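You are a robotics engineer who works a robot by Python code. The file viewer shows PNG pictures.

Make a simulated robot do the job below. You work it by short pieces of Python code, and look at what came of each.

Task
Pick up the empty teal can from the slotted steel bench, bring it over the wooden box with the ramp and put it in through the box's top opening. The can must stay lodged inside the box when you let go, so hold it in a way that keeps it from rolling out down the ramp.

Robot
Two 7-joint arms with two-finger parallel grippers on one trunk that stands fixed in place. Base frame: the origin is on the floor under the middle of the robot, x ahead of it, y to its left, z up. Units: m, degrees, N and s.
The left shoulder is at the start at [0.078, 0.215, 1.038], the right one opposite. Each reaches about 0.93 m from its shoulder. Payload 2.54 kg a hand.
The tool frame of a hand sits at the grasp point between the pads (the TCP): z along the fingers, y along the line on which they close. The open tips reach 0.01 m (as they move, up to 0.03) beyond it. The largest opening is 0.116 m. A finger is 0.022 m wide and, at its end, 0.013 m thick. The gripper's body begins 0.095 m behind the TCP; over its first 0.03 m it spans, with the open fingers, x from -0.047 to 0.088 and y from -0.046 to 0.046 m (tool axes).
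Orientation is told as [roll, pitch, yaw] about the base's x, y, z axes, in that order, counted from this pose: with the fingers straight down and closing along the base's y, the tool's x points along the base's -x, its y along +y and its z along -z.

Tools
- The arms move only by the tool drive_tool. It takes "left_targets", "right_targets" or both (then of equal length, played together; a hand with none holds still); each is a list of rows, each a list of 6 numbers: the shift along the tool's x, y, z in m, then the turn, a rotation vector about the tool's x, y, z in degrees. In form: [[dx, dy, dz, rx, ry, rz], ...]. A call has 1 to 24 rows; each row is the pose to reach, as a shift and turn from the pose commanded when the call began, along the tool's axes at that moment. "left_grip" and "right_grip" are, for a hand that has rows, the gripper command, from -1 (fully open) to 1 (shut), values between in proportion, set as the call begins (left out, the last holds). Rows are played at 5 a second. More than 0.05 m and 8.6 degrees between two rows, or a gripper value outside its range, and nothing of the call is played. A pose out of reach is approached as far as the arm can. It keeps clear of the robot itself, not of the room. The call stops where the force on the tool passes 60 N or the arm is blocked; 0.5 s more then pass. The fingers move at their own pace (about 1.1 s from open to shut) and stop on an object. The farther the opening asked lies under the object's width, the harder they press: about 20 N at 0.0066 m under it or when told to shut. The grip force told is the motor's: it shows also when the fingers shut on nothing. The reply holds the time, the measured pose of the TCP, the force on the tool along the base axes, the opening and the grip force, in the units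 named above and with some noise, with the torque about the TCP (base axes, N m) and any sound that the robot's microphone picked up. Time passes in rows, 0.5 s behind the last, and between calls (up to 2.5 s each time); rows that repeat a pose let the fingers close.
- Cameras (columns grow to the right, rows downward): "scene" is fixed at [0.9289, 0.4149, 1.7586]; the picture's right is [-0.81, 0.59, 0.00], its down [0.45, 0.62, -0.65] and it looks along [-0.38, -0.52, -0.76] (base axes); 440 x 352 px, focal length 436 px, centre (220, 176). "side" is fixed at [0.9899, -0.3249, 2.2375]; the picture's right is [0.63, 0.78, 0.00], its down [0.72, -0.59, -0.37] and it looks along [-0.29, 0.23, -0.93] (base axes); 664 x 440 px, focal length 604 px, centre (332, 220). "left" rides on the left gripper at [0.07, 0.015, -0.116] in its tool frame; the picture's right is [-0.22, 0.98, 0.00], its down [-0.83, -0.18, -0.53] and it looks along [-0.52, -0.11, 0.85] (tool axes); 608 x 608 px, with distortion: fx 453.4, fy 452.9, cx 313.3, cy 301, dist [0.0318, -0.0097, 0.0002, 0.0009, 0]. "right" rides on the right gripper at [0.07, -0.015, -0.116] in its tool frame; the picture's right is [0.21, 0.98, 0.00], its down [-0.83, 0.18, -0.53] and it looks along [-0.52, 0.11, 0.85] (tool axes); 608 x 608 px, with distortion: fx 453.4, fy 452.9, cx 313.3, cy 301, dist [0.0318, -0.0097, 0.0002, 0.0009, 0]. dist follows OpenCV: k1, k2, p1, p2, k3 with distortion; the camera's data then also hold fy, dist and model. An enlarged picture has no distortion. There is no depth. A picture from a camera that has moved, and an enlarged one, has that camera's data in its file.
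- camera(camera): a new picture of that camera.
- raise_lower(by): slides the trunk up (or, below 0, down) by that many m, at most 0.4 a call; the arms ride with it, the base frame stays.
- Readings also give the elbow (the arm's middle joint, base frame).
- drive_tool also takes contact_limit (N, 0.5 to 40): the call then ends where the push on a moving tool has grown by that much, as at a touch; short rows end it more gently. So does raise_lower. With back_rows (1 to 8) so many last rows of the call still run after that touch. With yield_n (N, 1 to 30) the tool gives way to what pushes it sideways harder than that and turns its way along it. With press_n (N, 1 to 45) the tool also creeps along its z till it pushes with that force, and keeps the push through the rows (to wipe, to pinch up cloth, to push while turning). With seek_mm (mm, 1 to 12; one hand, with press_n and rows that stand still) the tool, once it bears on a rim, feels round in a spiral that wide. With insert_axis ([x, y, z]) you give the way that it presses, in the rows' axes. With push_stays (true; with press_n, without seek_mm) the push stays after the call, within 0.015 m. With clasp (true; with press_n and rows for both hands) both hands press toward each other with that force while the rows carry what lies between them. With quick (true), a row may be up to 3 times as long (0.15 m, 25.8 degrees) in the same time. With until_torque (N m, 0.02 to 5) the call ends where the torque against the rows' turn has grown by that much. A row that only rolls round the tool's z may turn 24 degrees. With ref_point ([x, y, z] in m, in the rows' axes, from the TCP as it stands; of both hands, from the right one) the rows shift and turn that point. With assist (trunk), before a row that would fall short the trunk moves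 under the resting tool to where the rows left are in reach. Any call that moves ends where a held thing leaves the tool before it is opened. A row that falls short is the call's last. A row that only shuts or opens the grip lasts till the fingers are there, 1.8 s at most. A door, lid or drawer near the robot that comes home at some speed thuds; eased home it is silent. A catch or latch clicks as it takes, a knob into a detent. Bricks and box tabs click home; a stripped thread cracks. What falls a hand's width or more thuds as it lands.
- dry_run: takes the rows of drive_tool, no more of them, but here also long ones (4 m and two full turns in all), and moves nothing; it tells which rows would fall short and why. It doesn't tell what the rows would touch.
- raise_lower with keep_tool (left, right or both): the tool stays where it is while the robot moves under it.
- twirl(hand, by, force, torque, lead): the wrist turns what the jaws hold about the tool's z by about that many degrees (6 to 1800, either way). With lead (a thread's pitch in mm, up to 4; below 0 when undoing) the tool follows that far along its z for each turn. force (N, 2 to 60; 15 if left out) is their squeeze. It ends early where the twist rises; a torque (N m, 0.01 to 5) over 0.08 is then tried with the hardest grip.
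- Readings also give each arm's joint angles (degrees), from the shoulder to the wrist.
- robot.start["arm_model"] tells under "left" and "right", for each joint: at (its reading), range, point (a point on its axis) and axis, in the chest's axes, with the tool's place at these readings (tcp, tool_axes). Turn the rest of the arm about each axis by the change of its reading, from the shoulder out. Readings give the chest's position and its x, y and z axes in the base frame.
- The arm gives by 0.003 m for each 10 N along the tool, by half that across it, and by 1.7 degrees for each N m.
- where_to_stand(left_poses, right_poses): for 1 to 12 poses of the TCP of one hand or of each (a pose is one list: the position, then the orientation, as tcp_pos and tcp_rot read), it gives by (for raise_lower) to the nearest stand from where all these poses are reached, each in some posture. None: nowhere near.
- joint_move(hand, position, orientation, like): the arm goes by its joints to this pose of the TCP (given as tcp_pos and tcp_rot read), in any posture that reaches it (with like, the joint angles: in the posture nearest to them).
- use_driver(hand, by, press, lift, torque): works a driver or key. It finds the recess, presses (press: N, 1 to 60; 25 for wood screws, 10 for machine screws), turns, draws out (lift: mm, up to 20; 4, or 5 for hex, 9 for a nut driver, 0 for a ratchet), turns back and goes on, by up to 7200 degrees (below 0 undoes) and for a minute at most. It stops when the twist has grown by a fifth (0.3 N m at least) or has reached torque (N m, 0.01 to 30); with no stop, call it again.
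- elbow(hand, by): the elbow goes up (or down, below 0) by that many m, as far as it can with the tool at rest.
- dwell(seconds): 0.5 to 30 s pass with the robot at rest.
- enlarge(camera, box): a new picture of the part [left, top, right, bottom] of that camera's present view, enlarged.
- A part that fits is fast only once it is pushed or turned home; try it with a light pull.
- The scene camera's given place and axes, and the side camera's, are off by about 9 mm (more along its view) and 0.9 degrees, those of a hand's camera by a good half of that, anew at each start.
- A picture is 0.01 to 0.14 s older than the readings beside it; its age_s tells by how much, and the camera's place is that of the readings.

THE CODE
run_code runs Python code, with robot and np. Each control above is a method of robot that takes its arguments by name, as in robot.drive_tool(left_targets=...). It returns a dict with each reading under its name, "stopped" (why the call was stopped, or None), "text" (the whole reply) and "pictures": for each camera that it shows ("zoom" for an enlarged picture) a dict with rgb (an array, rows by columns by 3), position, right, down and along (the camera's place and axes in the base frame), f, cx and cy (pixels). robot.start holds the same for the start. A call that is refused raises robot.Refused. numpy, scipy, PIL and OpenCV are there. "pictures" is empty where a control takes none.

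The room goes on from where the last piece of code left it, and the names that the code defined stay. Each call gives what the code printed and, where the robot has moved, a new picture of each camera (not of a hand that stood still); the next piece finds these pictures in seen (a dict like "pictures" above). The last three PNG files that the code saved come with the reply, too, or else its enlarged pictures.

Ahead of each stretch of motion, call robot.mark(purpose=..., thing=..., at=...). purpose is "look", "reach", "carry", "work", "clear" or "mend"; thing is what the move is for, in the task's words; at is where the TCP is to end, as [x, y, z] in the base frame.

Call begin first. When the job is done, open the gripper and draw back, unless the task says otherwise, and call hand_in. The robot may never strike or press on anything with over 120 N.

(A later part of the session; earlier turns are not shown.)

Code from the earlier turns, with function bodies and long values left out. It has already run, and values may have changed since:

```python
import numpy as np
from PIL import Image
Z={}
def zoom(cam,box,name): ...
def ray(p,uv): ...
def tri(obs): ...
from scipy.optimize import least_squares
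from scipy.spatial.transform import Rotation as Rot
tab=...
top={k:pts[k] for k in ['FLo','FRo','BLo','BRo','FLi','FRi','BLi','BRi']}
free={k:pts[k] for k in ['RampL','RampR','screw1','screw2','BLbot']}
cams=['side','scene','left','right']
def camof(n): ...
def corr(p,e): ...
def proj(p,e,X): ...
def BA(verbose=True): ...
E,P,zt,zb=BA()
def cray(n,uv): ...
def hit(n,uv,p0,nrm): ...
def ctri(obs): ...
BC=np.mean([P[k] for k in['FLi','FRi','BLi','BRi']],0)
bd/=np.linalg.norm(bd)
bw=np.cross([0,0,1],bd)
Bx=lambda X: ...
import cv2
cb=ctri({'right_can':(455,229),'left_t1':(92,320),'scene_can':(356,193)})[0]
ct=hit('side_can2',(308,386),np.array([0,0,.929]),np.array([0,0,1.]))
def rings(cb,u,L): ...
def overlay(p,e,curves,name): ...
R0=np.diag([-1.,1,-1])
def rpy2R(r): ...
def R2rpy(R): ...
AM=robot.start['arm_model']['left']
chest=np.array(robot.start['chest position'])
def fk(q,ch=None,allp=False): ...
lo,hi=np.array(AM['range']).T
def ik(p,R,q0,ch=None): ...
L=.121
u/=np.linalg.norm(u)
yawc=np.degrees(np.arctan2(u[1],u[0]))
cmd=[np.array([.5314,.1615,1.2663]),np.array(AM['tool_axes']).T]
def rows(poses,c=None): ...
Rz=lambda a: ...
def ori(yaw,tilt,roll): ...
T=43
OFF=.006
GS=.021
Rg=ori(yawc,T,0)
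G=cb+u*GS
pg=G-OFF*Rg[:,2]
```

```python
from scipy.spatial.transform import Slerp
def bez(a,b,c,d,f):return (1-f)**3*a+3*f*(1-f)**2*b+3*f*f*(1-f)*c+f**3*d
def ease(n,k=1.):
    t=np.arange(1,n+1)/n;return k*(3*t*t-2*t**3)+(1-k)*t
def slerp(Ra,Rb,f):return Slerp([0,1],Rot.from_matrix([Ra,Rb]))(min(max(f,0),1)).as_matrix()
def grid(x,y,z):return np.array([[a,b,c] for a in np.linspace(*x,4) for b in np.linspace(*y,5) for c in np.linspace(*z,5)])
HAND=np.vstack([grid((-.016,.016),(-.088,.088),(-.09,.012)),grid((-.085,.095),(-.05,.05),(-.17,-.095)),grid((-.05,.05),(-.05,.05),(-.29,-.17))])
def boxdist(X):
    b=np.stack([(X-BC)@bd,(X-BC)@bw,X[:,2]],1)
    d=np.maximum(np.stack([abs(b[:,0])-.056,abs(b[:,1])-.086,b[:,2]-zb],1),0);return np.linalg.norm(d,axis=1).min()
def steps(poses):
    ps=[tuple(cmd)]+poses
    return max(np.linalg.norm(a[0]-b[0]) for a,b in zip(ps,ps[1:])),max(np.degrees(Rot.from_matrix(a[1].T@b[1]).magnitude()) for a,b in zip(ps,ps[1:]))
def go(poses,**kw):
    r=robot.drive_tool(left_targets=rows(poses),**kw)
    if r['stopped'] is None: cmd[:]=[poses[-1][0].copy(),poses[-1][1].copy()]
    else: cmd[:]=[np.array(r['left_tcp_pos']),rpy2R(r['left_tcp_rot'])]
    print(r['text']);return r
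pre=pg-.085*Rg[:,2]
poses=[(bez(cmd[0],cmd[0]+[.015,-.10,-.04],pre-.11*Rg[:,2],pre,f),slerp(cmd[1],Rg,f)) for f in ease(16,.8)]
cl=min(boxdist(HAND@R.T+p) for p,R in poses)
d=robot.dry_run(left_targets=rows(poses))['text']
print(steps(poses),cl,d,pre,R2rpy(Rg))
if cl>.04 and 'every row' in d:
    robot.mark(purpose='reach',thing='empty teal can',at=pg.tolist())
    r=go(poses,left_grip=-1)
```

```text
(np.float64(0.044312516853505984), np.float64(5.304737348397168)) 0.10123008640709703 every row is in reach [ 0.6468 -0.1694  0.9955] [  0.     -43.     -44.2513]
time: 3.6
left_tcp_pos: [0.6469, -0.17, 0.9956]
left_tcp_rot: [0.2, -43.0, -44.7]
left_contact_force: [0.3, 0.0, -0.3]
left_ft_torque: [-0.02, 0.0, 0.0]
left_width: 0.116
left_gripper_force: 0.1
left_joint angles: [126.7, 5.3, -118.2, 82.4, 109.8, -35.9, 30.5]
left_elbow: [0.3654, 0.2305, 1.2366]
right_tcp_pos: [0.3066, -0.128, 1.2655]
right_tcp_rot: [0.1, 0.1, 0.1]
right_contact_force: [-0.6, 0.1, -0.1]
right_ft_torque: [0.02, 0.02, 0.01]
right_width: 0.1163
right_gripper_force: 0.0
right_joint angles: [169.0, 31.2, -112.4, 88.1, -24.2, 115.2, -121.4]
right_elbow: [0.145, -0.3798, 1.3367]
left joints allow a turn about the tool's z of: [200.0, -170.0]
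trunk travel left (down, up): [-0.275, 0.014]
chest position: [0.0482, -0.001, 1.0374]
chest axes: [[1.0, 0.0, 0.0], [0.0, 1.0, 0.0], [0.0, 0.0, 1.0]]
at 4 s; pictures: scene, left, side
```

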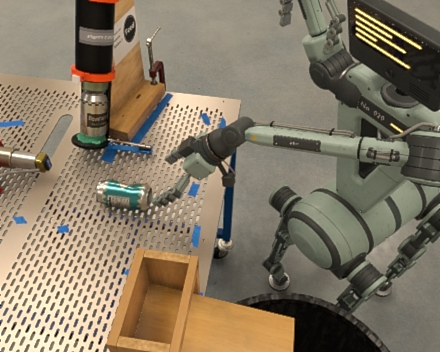

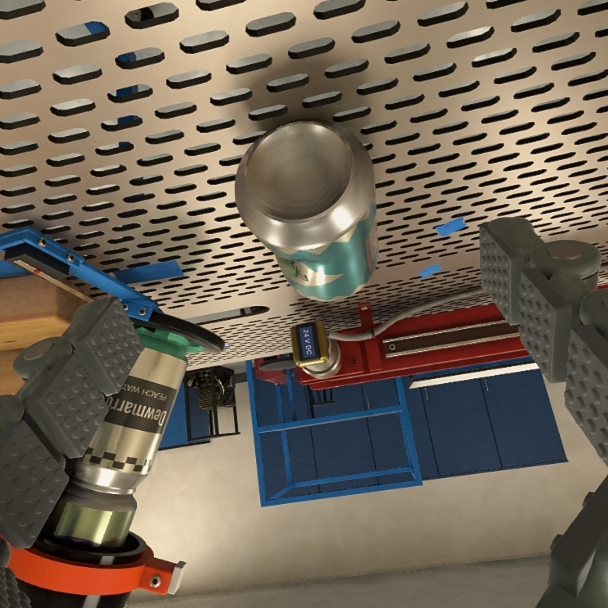

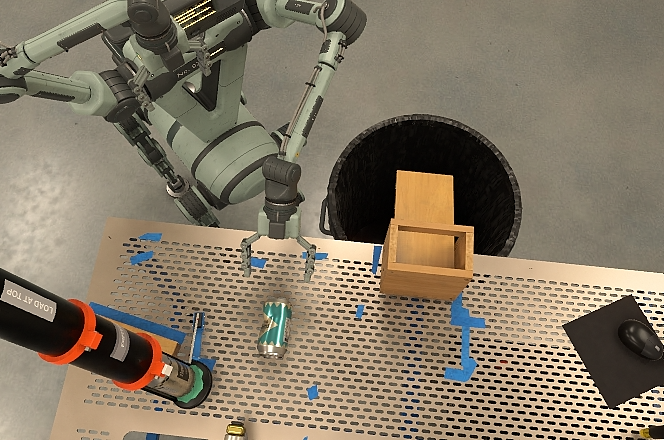

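```python
zoom('left',[200,80,480,360],'left_pre')
zoom('side',[225,225,385,405],'side_pre')
overlay(Z['left_pre'],E['left'],rings(cb,u,L),'ov_left_pre')
def fingers(p,R,w=.116,tip=.01):
    out=[]
    for s in(-1,1):
        out.append(np.array([[-.011,s*w/2,-.02],[-.011,s*w/2,tip],[.011,s*w/2,tip],[.011,s*w/2,-.02]])@R.T+p)
    return out
overlay(seen['left'],E['left'],fingers(*cmd),'ov_left_f')
zoom('side',[230,235,330,305],'side_f')
overlay(Z['side_f'],E['side'],fingers(*cmd),'ov_side_f')
import os
for n in['left_pre','side_pre','side_f']:os.remove(n+'.png')
```

```text
left_pre (608, 608, 3) {'position': array([ 0.5643, -0.0679,  1.0328]), 'right': array([0.7955, 0.5874, 0.1486]), 'down': array([ 0.0442, -0.3007,  0.9527]), 'along': array([ 0.6043, -0.7513, -0.2652]), 'f': 988.6, 'cx': 246.5, 'cy': 479.1, 'age_s': 0.044}
side_pre (440, 664, 3) {'position': array([ 0.9899, -0.3249,  2.2375]), 'right': array([0.6301, 0.7765, 0.    ]), 'down': array([ 0.721 , -0.5851, -0.3713]), 'along': array([-0.2883,  0.234 , -0.9285]), 'f': 1477.5, 'cx': 398.0, 'cy': -12.2, 'age_s': 0.028}
side_f (440, 664, 3) {'position': array([ 0.9899, -0.3249,  2.2375]), 'right': array([0.6301, 0.7765, 0.    ]), 'down': array([ 0.721 , -0.5851, -0.3713]), 'along': array([-0.2883,  0.234 , -0.9285]), 'f': 3799.4, 'cx': 658.9, 'cy': -94.3, 'age_s': 0.028}
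at 4 s; pictures: ov_left_pre.png, ov_left_f.png, ov_side_f.png
```

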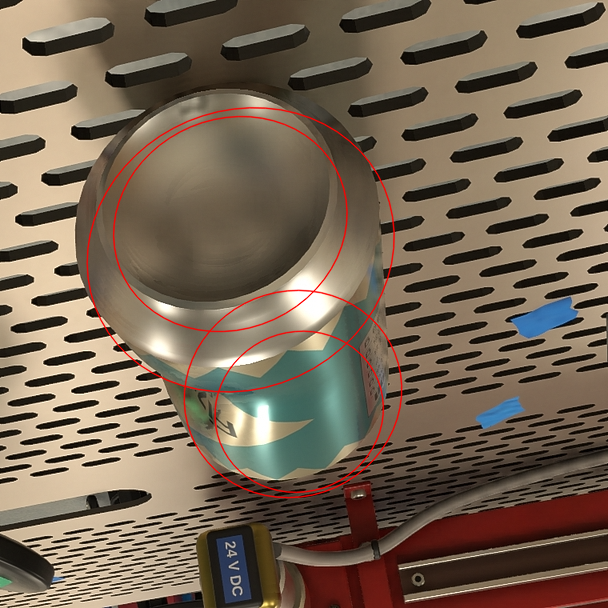

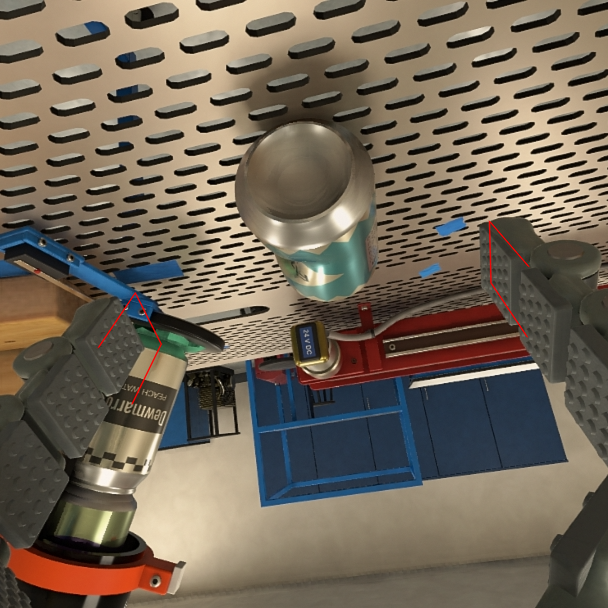

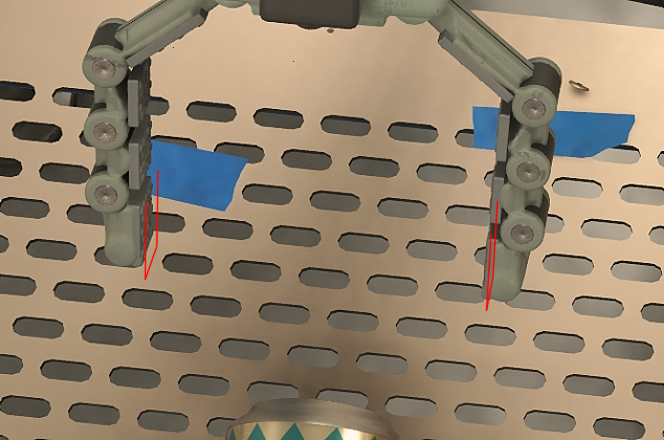

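```python
zoom('left',[0,270,170,440],'left_fa')
zoom('left',[450,190,608,348],'left_fb')
zoom('left',[400,205,480,285],'left_tp')
zoom('side',[285,370,345,415],'side_tp')
zoom('right',[90,430,180,510],'right_tp')
zoom('scene',[140,125,240,215],'scene_f')
def cat(ns,name):
    ims=[Z[n]['rgb'] for n in ns];h=max(i.shape[0] for i in ims)
    Image.fromarray(np.hstack([np.pad(i,((0,h-i.shape[0]),(0,0),(0,0))) for i in ims])).save(name+'.png')
for n in['left_fa','left_fb','left_tp','side_tp','right_tp','scene_f']:os.remove(n+'.png')
for n in['left_fa','left_fb','scene_f']:cat([n],'v_'+n)
```

```text
left_fa (608, 608, 3) {'position': array([ 0.5643, -0.0679,  1.0328]), 'right': array([0.7955, 0.5874, 0.1486]), 'down': array([ 0.0442, -0.3007,  0.9527]), 'along': array([ 0.6043, -0.7513, -0.2652]), 'f': 1627.8, 'cx': 1114.9, 'cy': 111.1, 'age_s': 0.044}
left_fb (608, 608, 3) {'position': array([ 0.5643, -0.0679,  1.0328]), 'right': array([0.7955, 0.5874, 0.1486]), 'down': array([ 0.0442, -0.3007,  0.9527]), 'along': array([ 0.6043, -0.7513, -0.2652]), 'f': 1751.2, 'cx': -520.2, 'cy': 427.0, 'age_s': 0.044}
left_tp (608, 608, 3) {'position': array([ 0.5643, -0.0679,  1.0328]), 'right': array([0.7955, 0.5874, 0.1486]), 'down': array([ 0.0442, -0.3007,  0.9527]), 'along': array([ 0.6043, -0.7513, -0.2652]), 'f': 3448.7, 'cx': -655.4, 'cy': 729.1, 'age_s': 0.044}
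side_tp (440, 664, 3) {'position': array([ 0.9899, -0.3249,  2.2375]), 'right': array([0.6301, 0.7765, 0.    ]), 'down': array([ 0.721 , -0.5851, -0.3713]), 'along': array([-0.2883,  0.234 , -0.9285]), 'f': 5910.1, 'cx': 498.2, 'cy': -1466.7, 'age_s': 0.028}
right_tp (608, 608, 3) {'position': array([ 0.2373, -0.1447,  1.3816]), 'right': array([-0.2139,  0.9769,  0.0009]), 'down': array([0.8258, 0.1804, 0.5343]), 'along': array([ 0.5218,  0.1151, -0.8453]), 'f': 3088.7, 'cx': 1509.3, 'cy': -838.9, 'age_s': 0.041}
scene_f (352, 440, 3) {'position': array([0.9289, 0.4149, 1.7586]), 'right': array([-0.8081,  0.589 ,  0.    ]), 'down': array([ 0.4486,  0.6154, -0.6481]), 'along': array([-0.3818, -0.5238, -0.7615]), 'f': 1704.3, 'cx': 337.3, 'cy': 199.5, 'age_s': 0.033}
at 4 s; pictures: v_left_fa.png, v_left_fb.png, v_scene_f.png
```

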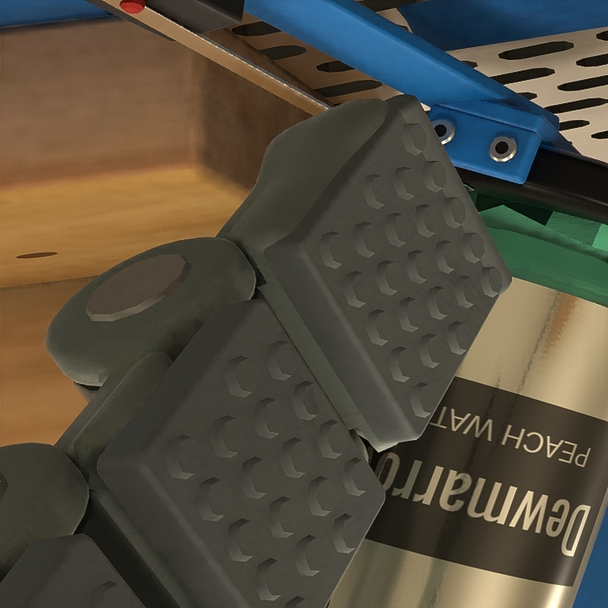

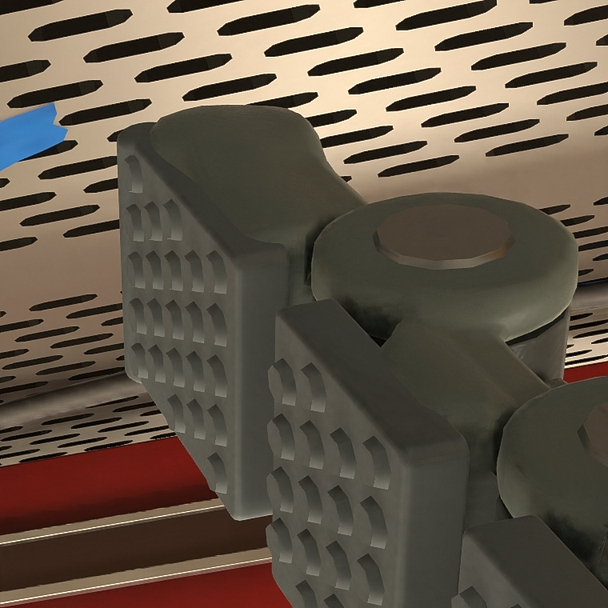

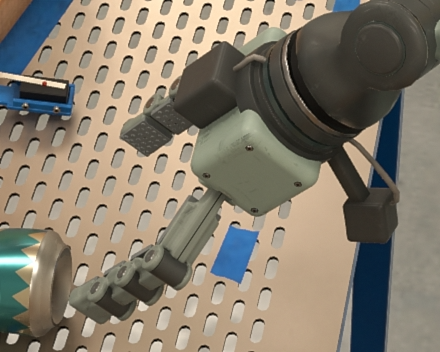

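```python
for n in['left_tp','side_tp','right_tp']:cat([n],'v_'+n)
```

```text
at 4 s; pictures: v_left_tp.png, v_side_tp.png, v_right_tp.png
```

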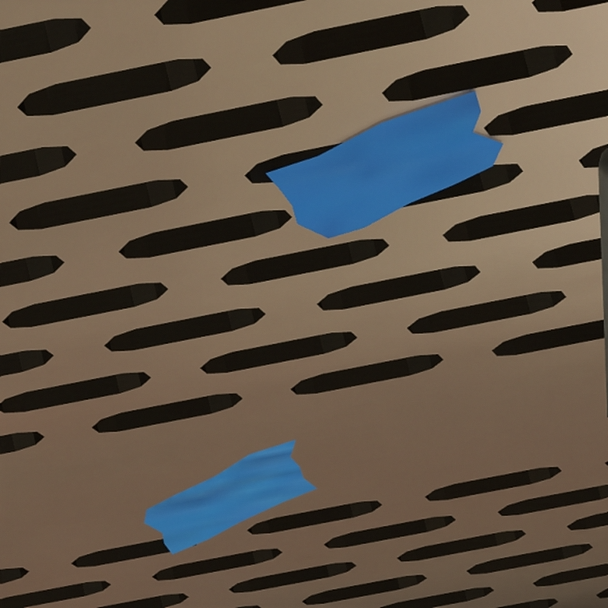

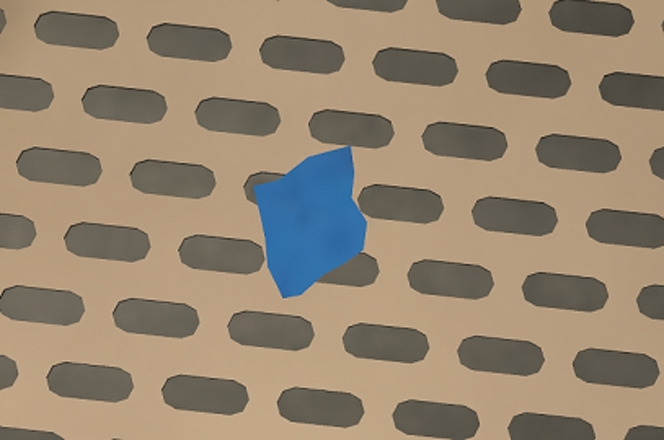

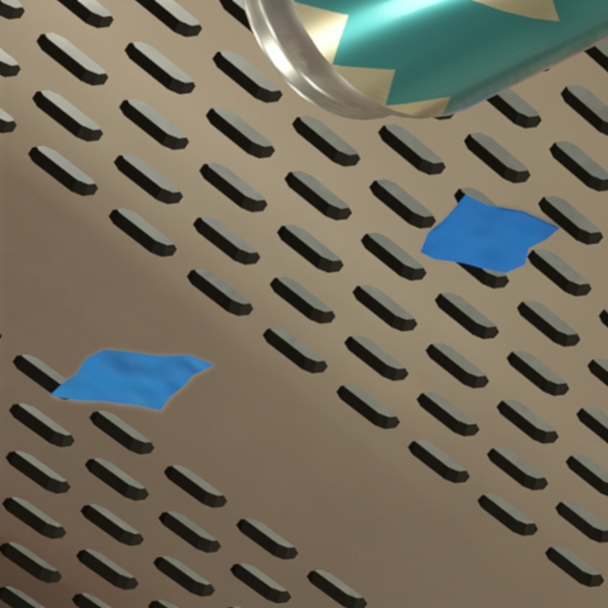

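```python
tab.update({
't5a':{'left_tp':(266,172),'side_tp':(254,186),'right_tp':(466,195)},
't5b':{'left_tp':(475,89),'side_tp':(351,146),'right_tp':(558,228)},
't5c':{'left_tp':(328,238),'side_tp':(283,298),'right_tp':(421,251)},
't6a':{'left_tp':(296,439),'right_tp':(213,365)},
't6b':{'left_tp':(316,488),'right_tp':(161,409)},
't6c':{'left_tp':(172,554),'right_tp':(50,395)}})
free['cb']={'right_can':(455,229),'left_t1':(92,320),'scene_can':(356,193),'left_pre':(216,195),'left_can':(241,136)}
free.pop('RampR',None)
def camR(p):return corr(p,np.zeros(6))[1]
Rtc=np.array(AM['tool_axes'])@camR(Z['left_box']);Rtc=Rot.from_matrix(Rtc).as_matrix();print(Rtc.T)
rr=np.array([-.015,.07,0])/np.hypot(.015,.07);al=np.array([-.07,-.015,0])/np.hypot(.015,.07)*.5343+np.array([0,0,.8453]);al/=np.linalg.norm(al)
Rtc=np.stack([rr,np.cross(al,rr),al],1);print(Rtc.T)
def toolof(p):
    R=camR(p)@Rtc.T;return p['position']-R@np.array([.07,.015,-.116]),R
T0=toolof(Z['left_box']);T1=toolof(Z['left_pre']);print(T0[0],R2rpy(T0[1]),T1[0],R2rpy(T1[1]))
# (picture, tool pose, sign x, sign y, knuckle index, uv)
caps=[('side_f',T1,-1,-1,2,(104,69)),('side_f',T1,-1,-1,1,(104,132)),('side_f',T1,-1,-1,0,(104,194)),
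('side_f',T1,-1,1,2,(533,107)),('side_f',T1,-1,1,1,(528,171)),('side_f',T1,-1,1,0,(522,235)),
('side_hand',T0,-1,-1,2,(222,298)),('side_hand',T0,-1,-1,1,(222,331)),('side_hand',T0,-1,-1,0,(223,363)),
('side_hand',T0,-1,1,2,(490,115)),('side_hand',T0,-1,1,1,(483,151)),('side_hand',T0,-1,1,0,(476,186)),
('left_fa',T1,1,-1,0,(135,284)),('left_fb',T1,1,1,0,(444,232)),
('scene_f',T1,-1,1,0,(97,286)),('scene_f',T1,-1,1,1,(124,271)),('scene_f',T1,-1,1,2,(151,256))]
def BA2():
    allp={**tab,**top,**free};names=list(allp)
    X0=np.array([ctri(allp[k])[0] for k in names])
    def res(v):
        E={c:v[6*i:6*i+6] for i,c in enumerate(cams)};zt,zb=v[24:26];K=v[26:31];X=v[31:].reshape(-1,3);r=[]
        for c in cams:
            s=1 if c in('side','scene') else .55
            r+=list(E[c]/(s*np.array([.005,.005,.008,.009,.009,.009])))
        for k,x in zip(names,X):
            for n,uv in allp[k].items():
                r+=list((proj(Z[n],E[camof(n)],x)[0]-uv)/max(1.2,Z[n]['f']/1500)/(2 if k=='cb' else 1))
            if k in tab:r.append((x[2]-zt)/.0003)
            if k in top:r.append((x[2]-zb)/.0005)
        for n,Tt,sx,sy,i,uv in caps:
            r+=list((proj(Z[n],E[camof(n)],Tt[0]+Tt[1]@np.array([sx*K[0],sy*K[1],K[2+i]]))[0]-uv)/(5 if camof(n)=='left' else 2))
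        return np.array(r)
    s=least_squares(res,np.r_[np.concatenate([E[c] for c in cams]),.896,1.08,.013,.07,-.02,-.045,-.07,X0.ravel()],x_scale=.01,loss='soft_l1',f_scale=2)
    v=s.x;sd=np.sqrt(np.diag(np.linalg.inv(s.jac.T@s.jac)))
    En={c:v[6*i:6*i+6] for i,c in enumerate(cams)};P=dict(zip(names,v[31:].reshape(-1,3)))
    print('cost',s.cost,'n',len(s.fun),'zt,zb',v[24:26],'K',v[26:31],sd[24:34]);print(np.round(s.fun[-2*len(caps):],1))
    for c in cams:print(c,En[c][:3]*1000,np.degrees(En[c][3:]))
    return En,P,v[24],v[25]
E,P,zt,zb=BA2()
BC=np.mean([P[k] for k in['FLi','FRi','BLi','BRi']],0)
bd=P['BLo']+P['BRo']-P['FLo']-P['FRo'];bd[2]=0;bd/=np.linalg.norm(bd);bw=np.cross([0,0,1],bd)
cb=P['cb'];ct=hit('side_can2',(308,386),np.array([0,0,zt+.033]),np.array([0,0,1.]))
L=np.linalg.norm(ct-cb);u=(ct-cb)/L;print(BC,bd,cb,ct,L,u)
for n in['left_pre','side_can2','right_can']:overlay(Z[n],E[camof(n)],rings(cb,u,L),'ov_'+n)
```

```text
[[-0.2153  0.9765 -0.0009]
 [-0.8252 -0.1824 -0.5346]
 [-0.5223 -0.1144  0.8451]]
[[-0.2095  0.9778  0.    ]
 [-0.8265 -0.1771 -0.5343]
 [-0.5224 -0.112   0.8453]]
[0.5313 0.1613 1.2665] [-0.0103 -0.1367 -0.2752] [ 0.6466 -0.1699  0.9953] [  0.4855 -42.844  -44.9501]
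cost 41.786373833950556 n 312 zt,zb [0.8891 1.0753] K [ 0.0117  0.0713 -0.0168 -0.0414 -0.0654] [0.001  0.0011 0.0005 0.0003 0.001  0.0011 0.0011 0.0006 0.0009 0.0011]
[ 0.1 -0.6 -0.2 -0.5 -0.5  0.2 -0.7  0.5 -0.2  0.   0.7 -0.3  1.2 -0.7
  0.2 -0.5 -1.3 -0.2 -0.7  0.9 -0.8  0.7 -0.8  0.8 -0.1 -0.8  1.2  0.5
 -0.7  1.2 -0.5  0.3 -0.1 -0.8]
side [ 0.7016 -0.1409 -9.874 ] [-0.3798  0.8759 -0.2577]
scene [-6.4331  1.2705  6.8487] [ 0.0874  0.8287 -0.2796]
left [ 6.4815 -1.8803 -4.031 ] [ 0.3768 -0.5223  0.0978]
right [-2.4706 -2.0941  3.6067] [ 0.6029 -0.4361 -0.2109]
[0.8227 0.0989 1.0752] [ 0.7062 -0.708   0.    ] [ 0.6799 -0.199   0.9216] [ 0.7665 -0.2844  0.9221] 0.12160133580101 [ 0.7122 -0.7019  0.0039]
at 4 s; pictures: ov_left_pre.png, ov_side_can2.png, ov_right_can.png
```

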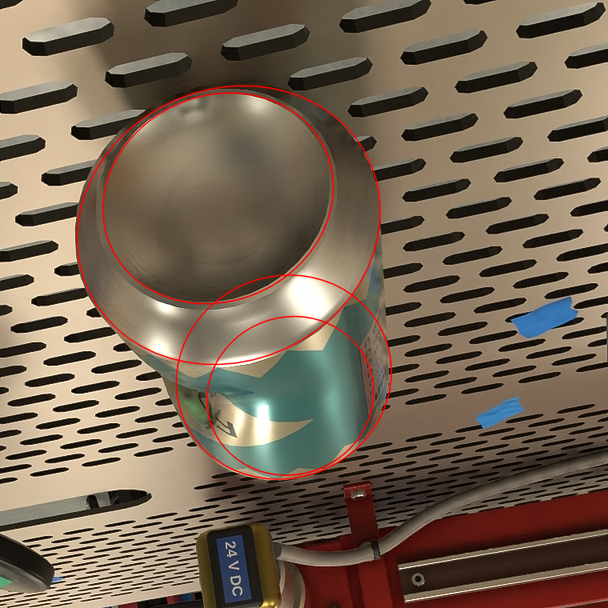

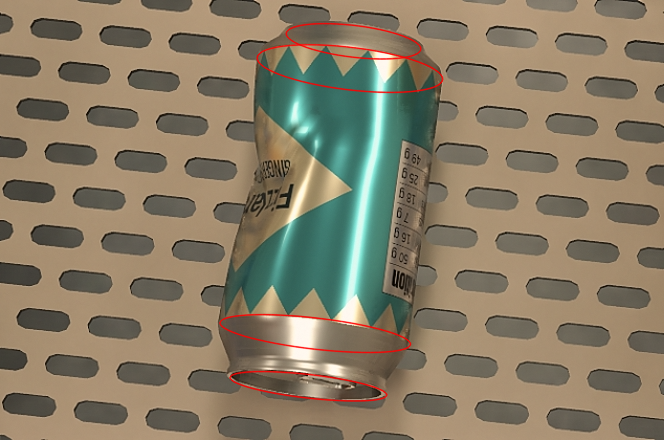

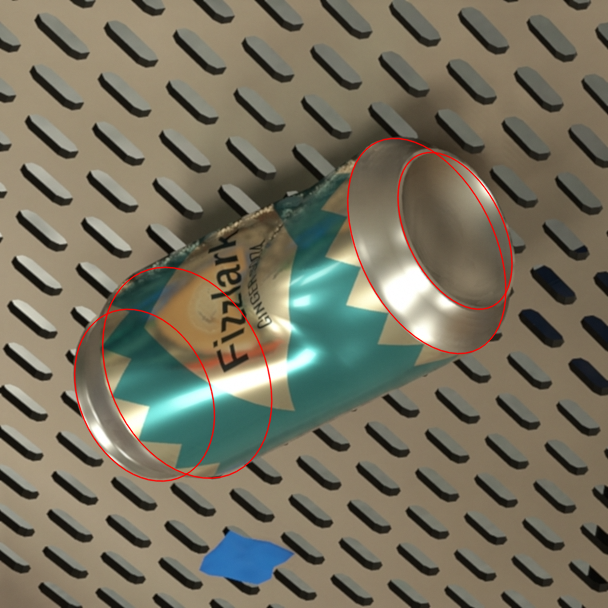

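```python
u=np.array([u[0],u[1],0]);u/=np.linalg.norm(u);yawc=np.degrees(np.arctan2(u[1],u[0]))
cb=np.r_[cb[:2],.922];OFF=.008;GS=.021
Rg=ori(yawc,T,0);G=cb+u*GS;pg=G-OFF*Rg[:,2]
gv=lambda w:1-2*w/.116
poses=[(cmd[0]+(pg-cmd[0])*f,slerp(cmd[1],Rg,f)) for f in ease(7)]
print(steps(poses),pg)
robot.mark(purpose='reach',thing='empty teal can',at=pg.tolist())
r=go(poses)
if r['stopped'] is None and np.linalg.norm(r['left_contact_force'])<3:
    r=go([(pg,Rg)],left_grip=gv(.0615))
```

```text
(np.float64(0.01922363102668942), np.float64(0.07077396831823973)) [ 0.6909 -0.2099  0.9279]
time: 5.4
left_tcp_pos: [0.6918, -0.2091, 0.926]
left_tcp_rot: [0.1, -42.9, -44.4]
left_contact_force: [0.0, -0.1, -0.2]
left_ft_torque: [0.0, 0.0, -0.04]
left_width: 0.116
left_gripper_force: 0.1
left_joint angles: [116.1, -3.1, -119.9, 69.0, 107.9, -33.2, 27.3]
left_elbow: [0.3952, 0.1782, 1.1791]
right_tcp_pos: [0.3067, -0.1281, 1.2654]
right_tcp_rot: [0.1, 0.1, 0.1]
right_contact_force: [0.1, 0.2, -0.6]
right_ft_torque: [0.0, 0.01, -0.01]
right_width: 0.1163
right_gripper_force: 0.1
right_joint angles: [169.0, 31.3, -112.4, 88.1, -24.2, 115.2, -121.3]
right_elbow: [0.145, -0.3798, 1.3367]
left joints allow a turn about the tool's z of: [200.0, -170.0]
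trunk travel left (down, up): [-0.275, 0.014]
chest position: [0.0483, -0.001, 1.0375]
chest axes: [[1.0, 0.0, -0.0001], [0.0, 1.0, 0.0], [0.0001, 0.0, 1.0]]
time: 6.8
left_tcp_pos: [0.6915, -0.2094, 0.9261]
left_tcp_rot: [0.1, -42.9, -44.4]
left_contact_force: [0.0, 1.2, -0.1]
left_mean force: [-0.02, -0.2, 0.08]
left_ft_torque: [-0.01, -0.03, -0.01]
left_width: 0.0638
left_gripper_force: 5.4
left_joint angles: [116.1, -3.1, -119.9, 69.0, 107.8, -33.2, 27.4]
left_elbow: [0.3952, 0.1782, 1.1791]
right_tcp_pos: [0.3066, -0.128, 1.2655]
right_tcp_rot: [0.1, 0.1, 0.1]
right_contact_force: [-0.9, -0.5, 0.1]
right_mean force: [-0.18, -0.03, 0.17]
right_ft_torque: [-0.02, 0.02, 0.04]
right_width: 0.1163
right_gripper_force: 0.0
right_joint angles: [169.0, 31.3, -112.4, 88.1, -24.2, 115.2, -121.3]
right_elbow: [0.145, -0.3798, 1.3367]
left joints allow a turn about the tool's z of: [200.0, -170.0]
trunk travel left (down, up): [-0.275, 0.014]
chest position: [0.0482, -0.001, 1.0375]
chest axes: [[1.0, 0.0, 0.0], [0.0, 1.0, 0.0], [0.0, 0.0, 1.0]]
at 7 s; pictures: scene, left, side
```

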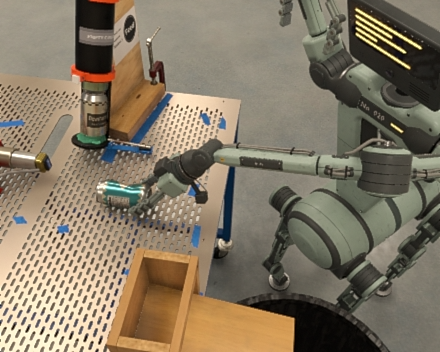

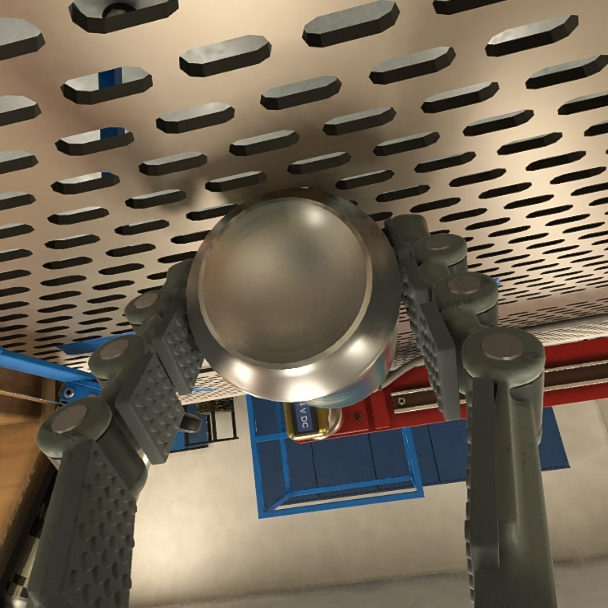

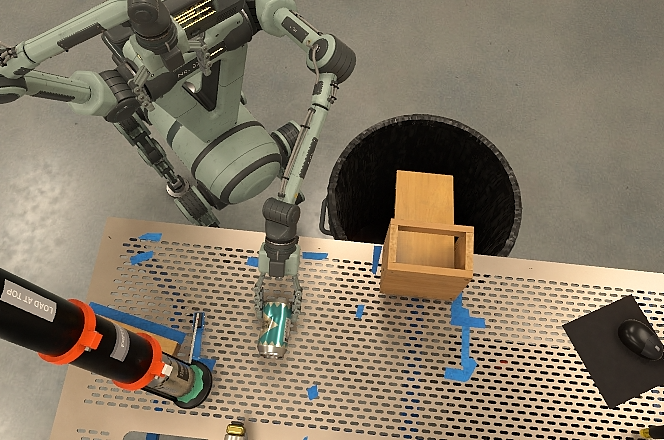

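```python
zoom('left',[130,140,470,480],'left_g');zoom('side',[235,285,315,365],'side_g');zoom('scene',[90,160,190,240],'scene_g')
for n in['left_g','side_g','scene_g']:
    overlay(Z[n],E[camof(n)],rings(cb,u,L),'ov_'+n);os.remove(n+'.png')
Rtc=Rot.from_matrix(np.array(AM['tool_axes'])@camR(Z['left_box'])).as_matrix()
Tg=toolof(Z['left_g']);print(Tg[0],R2rpy(Tg[1]))
cb_t=Tg[1].T@(cb-Tg[0]);u_t=Tg[1].T@u;print(cb_t,u_t)
yawb=np.degrees(np.arctan2(bd[1],bd[0]))
def placepose(s,w,z,lean):
    R=ori(yawb,90-T+lean,-180);low=np.r_[BC[:2],z]+bd*s+bw*w
    return low-R@(cb_t+u_t*L),R
pa,Ra=placepose(0,0,zb+.022,2)
dr=np.array([0,3,6]+[8.5]*19+[6,3.5]);roll=np.cumsum(dr)
poses=[]
for f,ro in zip(ease(24,.75),roll):
    h=ro/180
    poses.append((bez(pg,pg+[0,0,.20],pa-bw*.19+[0,0,.035],pa,f),ori(yawc+(yawb-yawc)*h,T+(92-2*T)*h,-ro)))
CAN=np.vstack(rings(cb_t,u_t,L))
print(steps(poses),pa,Ra@u_t)
print([ (round(boxdist(HAND@R.T+p),3),round(boxdist(CAN@R.T+p),3),round((CAN@R.T+p)[:,2].min()-zt,3)) for p,R in poses].__repr__().replace('np.float64',''))
print(robot.dry_run(left_targets=rows(poses))['text'])
print(robot.dry_run(left_targets=rows(poses[1::2]+[placepose(.003,0,1.03,3),placepose(.007,0,.97,5)]))['text'])
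q=np.array(r['left_joint angles'])
for p,R in poses:q,e=ik(p,R,q)
print(q,e)
```

```text
left_g (608, 608, 3) {'position': array([ 0.6088, -0.1067,  0.9649]), 'right': array([0.7951, 0.5884, 0.1469]), 'down': array([ 0.044 , -0.2976,  0.9537]), 'along': array([ 0.6049, -0.7518, -0.2625]), 'f': 813.4, 'cx': 327.8, 'cy': 288.0, 'age_s': 0.035}
side_g (440, 664, 3) {'position': array([ 0.9899, -0.3249,  2.2375]), 'right': array([0.6301, 0.7765, 0.    ]), 'down': array([ 0.721 , -0.5851, -0.3713]), 'along': array([-0.2883,  0.234 , -0.9285]), 'f': 3324.4, 'cx': 645.5, 'cy': -357.5, 'age_s': 0.019}
scene_g (352, 440, 3) {'position': array([0.9289, 0.4149, 1.7586]), 'right': array([-0.8081,  0.589 ,  0.    ]), 'down': array([ 0.4486,  0.6154, -0.6481]), 'along': array([-0.3818, -0.5238, -0.7615]), 'f': 1917.4, 'cx': 572.0, 'cy': 70.4, 'age_s': 0.024}
[ 0.6914 -0.2085  0.9277] [ -0.0379 -42.959  -44.3414]
[ 0.0148 -0.0013 -0.006 ] [-0.7318 -0.0038  0.6815]
(np.float64(0.02742903022526858), np.float64(8.489480151037089)) [0.8149 0.1043 1.2037] [ 0.0268 -0.0215 -0.9994]
[((0.138), (0.204), (0.009)), ((0.138), (0.204), (0.021)), ((0.135), (0.203), (0.037)), ((0.134), (0.201), (0.055)), ((0.133), (0.198), (0.074)), ((0.133), (0.194), (0.094)), ((0.129), (0.178), (0.114)), ((0.126), (0.159), (0.133)), ((0.125), (0.137), (0.151)), ((0.124), (0.115), (0.167)), ((0.124), (0.094), (0.181)), ((0.119), (0.072), (0.192)), ((0.115), (0.053), (0.201)), ((0.111), (0.041), (0.208)), ((0.106), (0.034), (0.212)), ((0.102), (0.03), (0.215)), ((0.099), (0.029), (0.215)), ((0.096), (0.029), (0.215)), ((0.095), (0.027), (0.213)), ((0.096), (0.025), (0.211)), ((0.098), (0.024), (0.21)), ((0.103), (0.023), (0.209)), ((0.106), (0.022), (0.208)), ((0.108), (0.021), (0.207))]
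every row is in reach
every row is in reach
[ 120.9619    6.5919 -122.39     12.6459  154.5887  -75.2269  142.141 ] 0.023718672240666493
at 7 s; pictures: scene, side, ov_left_g.png, ov_side_g.png, ov_scene_g.png
```

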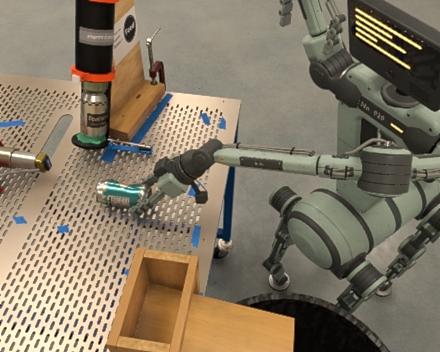

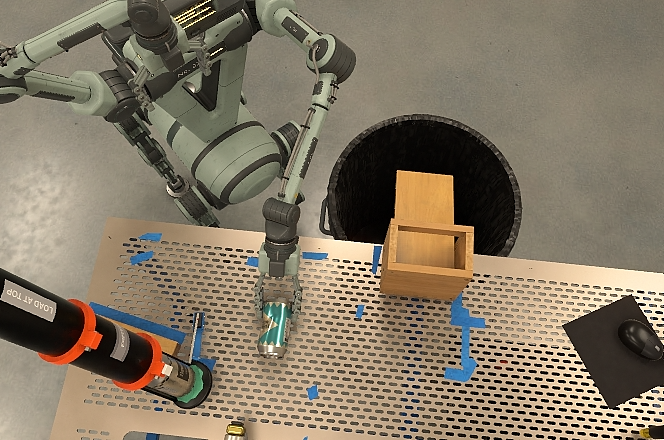

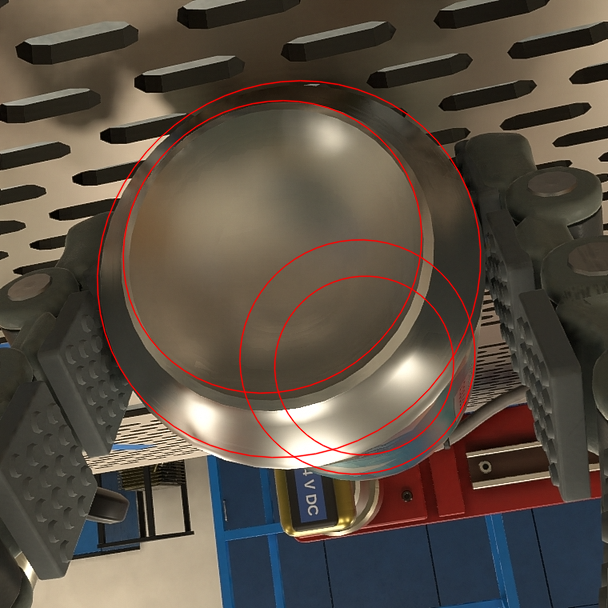

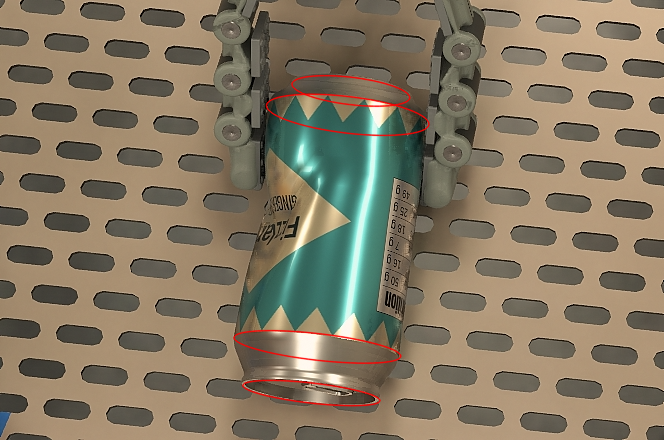

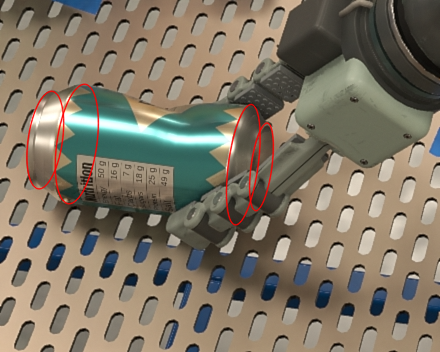

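```python
HD=yawb+6
cb_t[1]=0
def placepose(s,w,z,lean,hd=None):
    R=Rot.from_rotvec(-bw*np.radians(lean)).as_matrix()@ori(HD if hd is None else hd,90-T,-180);low=np.r_[BC[:2],z]+bd*s+bw*w
    return low-R@(cb_t+u_t*L),R
pa,Ra=placepose(0,0,zb+.02,3)
poses=[]
for f,ro in zip(ease(24,.75),roll):
    h=ro/180
    poses.append((bez(pg,pg+[0,0,.20],pa-bw*.19+[0,0,.04],pa,f),Rot.from_rotvec(-bw*np.radians(3*h)).as_matrix()@ori(yawc+(HD-yawc)*h,T+(90-2*T)*h,-ro)))
q=np.array(r['left_joint angles'])
for p,R in poses:q,e=ik(p,R,q)
d=robot.dry_run(left_targets=rows(poses))['text'];cl=min(boxdist(CAN@R.T+p) for p,R in poses)
print(steps(poses),Ra@u_t,q,d,cl)
if 'every row' in d and cl>.015 and (Ra@u_t)@bd>0:
    robot.mark(purpose='carry',thing='empty teal can',at=placepose(.006,0,.972,5)[0].tolist())
    r=go(poses)
```

```text
(np.float64(0.027563265801157824), np.float64(8.69902994421863)) [ 0.0388 -0.0337 -0.9987] [ 127.3233   13.0011 -127.811    31.7339  154.2081  -62.6589  151.9239] left hand would fall short: row 23, 24 (row 23: the arm is stretched; short by 0.009 m and 226.0 degrees; another posture of the arm reaches the last pose; with assist the robot looks for a place from which the rows are in reach) 0.018607470279394134
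at 7 s; pictures: scene, side
```

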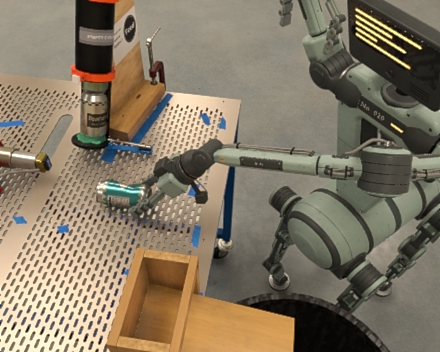

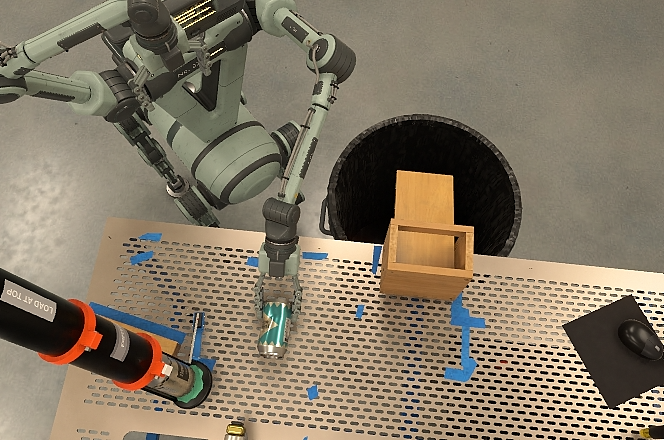

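```python
def rows(poses,c=None):
    p0,Rc=cmd if c is None else c;out=[];prev=np.zeros(3)
    for p,R in poses:
        v=np.degrees(Rot.from_matrix(Rc.T@R).as_rotvec());n=np.linalg.norm(v)
        if n>90:
            alt=v*(n-360)/n
            if np.linalg.norm(alt-prev)<np.linalg.norm(v-prev):v=alt
        prev=v;out.append(np.r_[Rc.T@(p-p0),v].tolist())
    return out
dr=np.array([1.5,4.5,7]+[8.5]*19+[6.5,3.5]);hs=np.cumsum(dr)/dr.sum()
pa,Ra=placepose(0,0,zb+.022,3)
poses=[(bez(pg,pg+[0,0,.20],pa-bw*.19+[0,0,.04],pa,f),Rot.from_rotvec(-bw*np.radians(3*h)).as_matrix()@ori(yawc+(HD-yawc)*h,T+(90-2*T)*h,-180*h)) for f,h in zip(ease(24,.75),hs)]
d=robot.dry_run(left_targets=rows(poses))['text'];cl=min(boxdist(CAN@R.T+p) for p,R in poses)
d2=robot.dry_run(left_targets=rows(poses[1::2]+[placepose(.003,0,1.03,3),placepose(.007,0,.97,5)]))['text']
print(steps(poses),d,d2,cl,np.round(rows(poses)[-3:],2))
if 'every row' in d and 'every row' in d2 and cl>.015:
    robot.mark(purpose='carry',thing='empty teal can',at=placepose(.006,0,.972,5)[0].tolist())
    r=go(poses)
```

```text
(np.float64(0.027673722133594578), np.float64(8.486802213484575)) every row is in reach every row is in reach 0.020607470279394136 [[  -0.09    0.29   -0.3     9.55   -6.26 -173.69]
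 [  -0.09    0.3    -0.29   10.62   -6.15 -180.12]
 [  -0.09    0.31   -0.29   11.23   -6.07 -183.57]]
time: 9.3
left_tcp_pos: [0.6944, -0.1617, 1.0956]
left_tcp_rot: [-42.0, -18.7, 27.2]
left_contact_force: [0.2, 0.6, 0.4]
left_ft_torque: [-0.01, 0.01, -0.03]
left_width: 0.0608
left_gripper_force: 0.2
left_joint angles: [129.6, 2.7, -116.7, 65.2, 126.2, -44.2, 76.2]
left_elbow: [0.3519, 0.214, 1.2556]
right_tcp_pos: [0.3066, -0.1279, 1.2655]
right_tcp_rot: [0.1, 0.1, 0.1]
right_contact_force: [0.7, 0.6, -0.1]
right_ft_torque: [-0.05, -0.01, -0.01]
right_width: 0.1163
right_gripper_force: 0.1
right_joint angles: [169.0, 31.2, -112.4, 88.0, -24.1, 115.3, -121.4]
right_elbow: [0.145, -0.3798, 1.3367]
left joints allow a turn about the tool's z of: [250.0, -110.0]
trunk travel left (down, up): [-0.274, 0.015]
chest position: [0.0474, 0.0012, 1.0381]
chest axes: [[1.0, 0.0, 0.0001], [0.0, 1.0, -0.0001], [-0.0001, 0.0001, 1.0]]
heard: thud, thud
stopped in row 10 (left hand): the held thing left the tool; the commanded pose is now the measured one
at 10 s; pictures: scene, left, side
```

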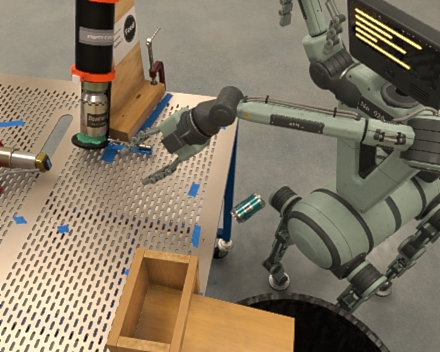

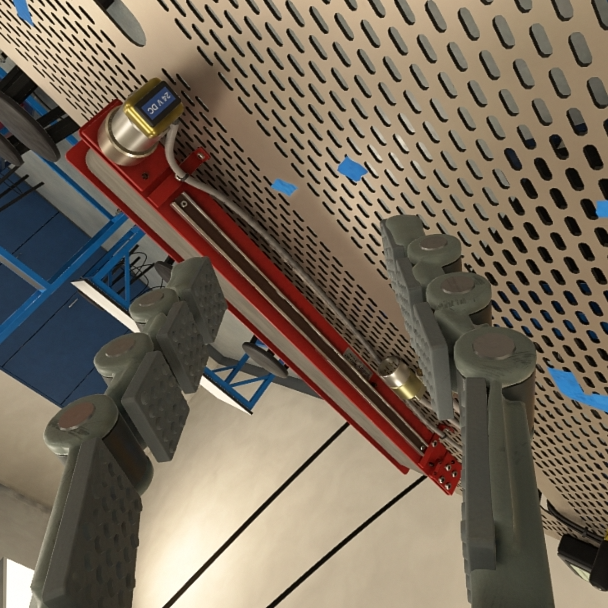

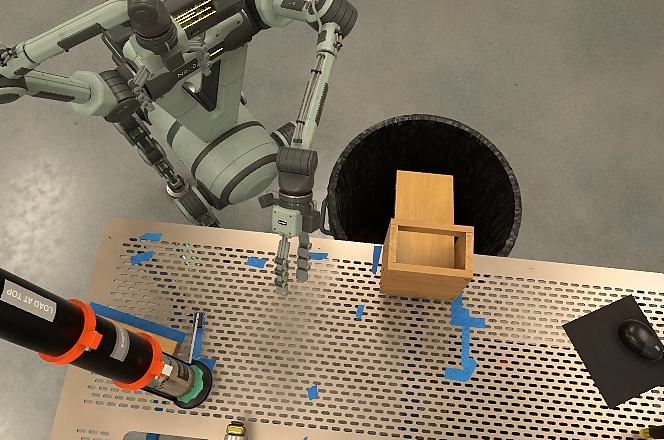

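```python
for i in range(2):
    a=robot.camera(camera='scene');print(a['text'][:200])
Z['scene_n']=a['pictures']['scene'];Image.fromarray(Z['scene_n']['rgb']).resize((880,704)).save('scene_n.png')
zoom('scene',[190,140,330,252],'scene_fl')
zoom('side',[100,170,300,320],'side_fl')
Z['side_n']=seen['side']
print(hit('scene_n',(248,207),np.array([0,0,.033]),np.array([0,0,1.])),hit('side_n',(185,255),np.array([0,0,.033]),np.array([0,0,1.])))
```

```text
taken
taken
scene_fl (352, 440, 3) {'position': array([0.9289, 0.4149, 1.7586]), 'right': array([-0.8081,  0.589 ,  0.    ]), 'down': array([ 0.4486,  0.6154, -0.6481]), 'along': array([-0.3818, -0.5238, -0.7615]), 'f': 1369.5, 'cx': 94.3, 'cy': 113.1, 'age_s': 0.03}
side_fl (440, 664, 3) {'position': array([ 0.9899, -0.3249,  2.2375]), 'right': array([0.6301, 0.7765, 0.    ]), 'down': array([ 0.721 , -0.5851, -0.3713]), 'along': array([-0.2883,  0.234 , -0.9285]), 'f': 1773.0, 'cx': 719.2, 'cy': 146.7, 'age_s': 0.025}
[ 0.048  -0.5182  0.033 ] [ 0.1006 -0.2812  0.033 ]
at 13 s; pictures: scene_n.png, scene_fl.png, side_fl.png
```

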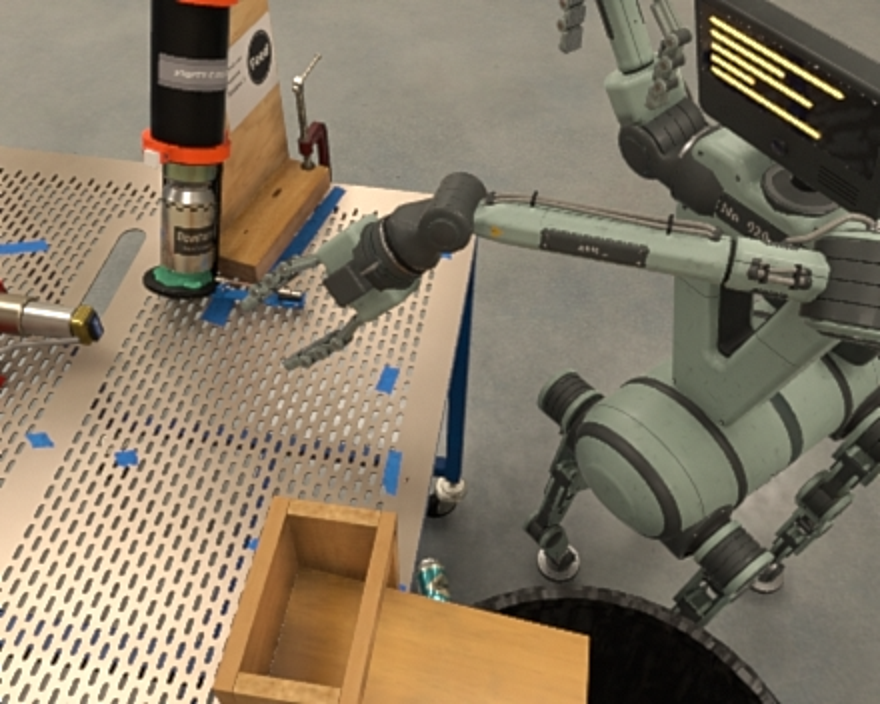

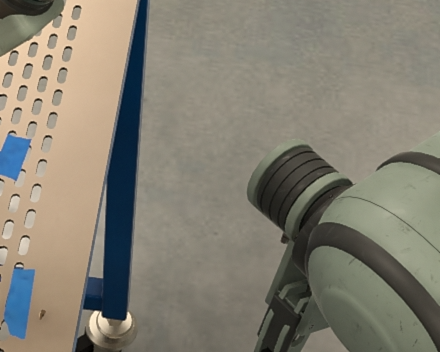

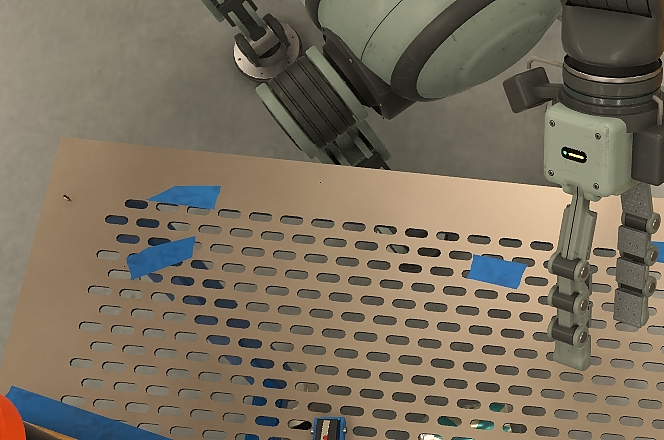

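```python
a=robot.camera(camera='scene');Z['scene_n']=a['pictures']['scene'];Image.fromarray(Z['scene_n']['rgb']).resize((880,704)).save('scene_n.png')
a=robot.camera(camera='right');Z['right_n']=a['pictures']['right'];Image.fromarray(Z['right_n']['rgb']).save('right_n.png')
zoom('side',[180,230,380,380],'side_fl')
FL=(np.array([0,0,.033]),np.array([0,0,1.]))
print(hit('scene_n',(216,291),*FL))
```

```text
side_fl (440, 664, 3) {'position': array([ 0.9899, -0.3249,  2.2375]), 'right': array([0.6301, 0.7765, 0.    ]), 'down': array([ 0.721 , -0.5851, -0.3713]), 'along': array([-0.2883,  0.234 , -0.9285]), 'f': 1773.0, 'cx': 484.5, 'cy': -29.3, 'age_s': 0.025}
[ 0.4347 -0.2535  0.033 ]
at 13 s; pictures: scene_n.png, right_n.png, side_fl.png
```

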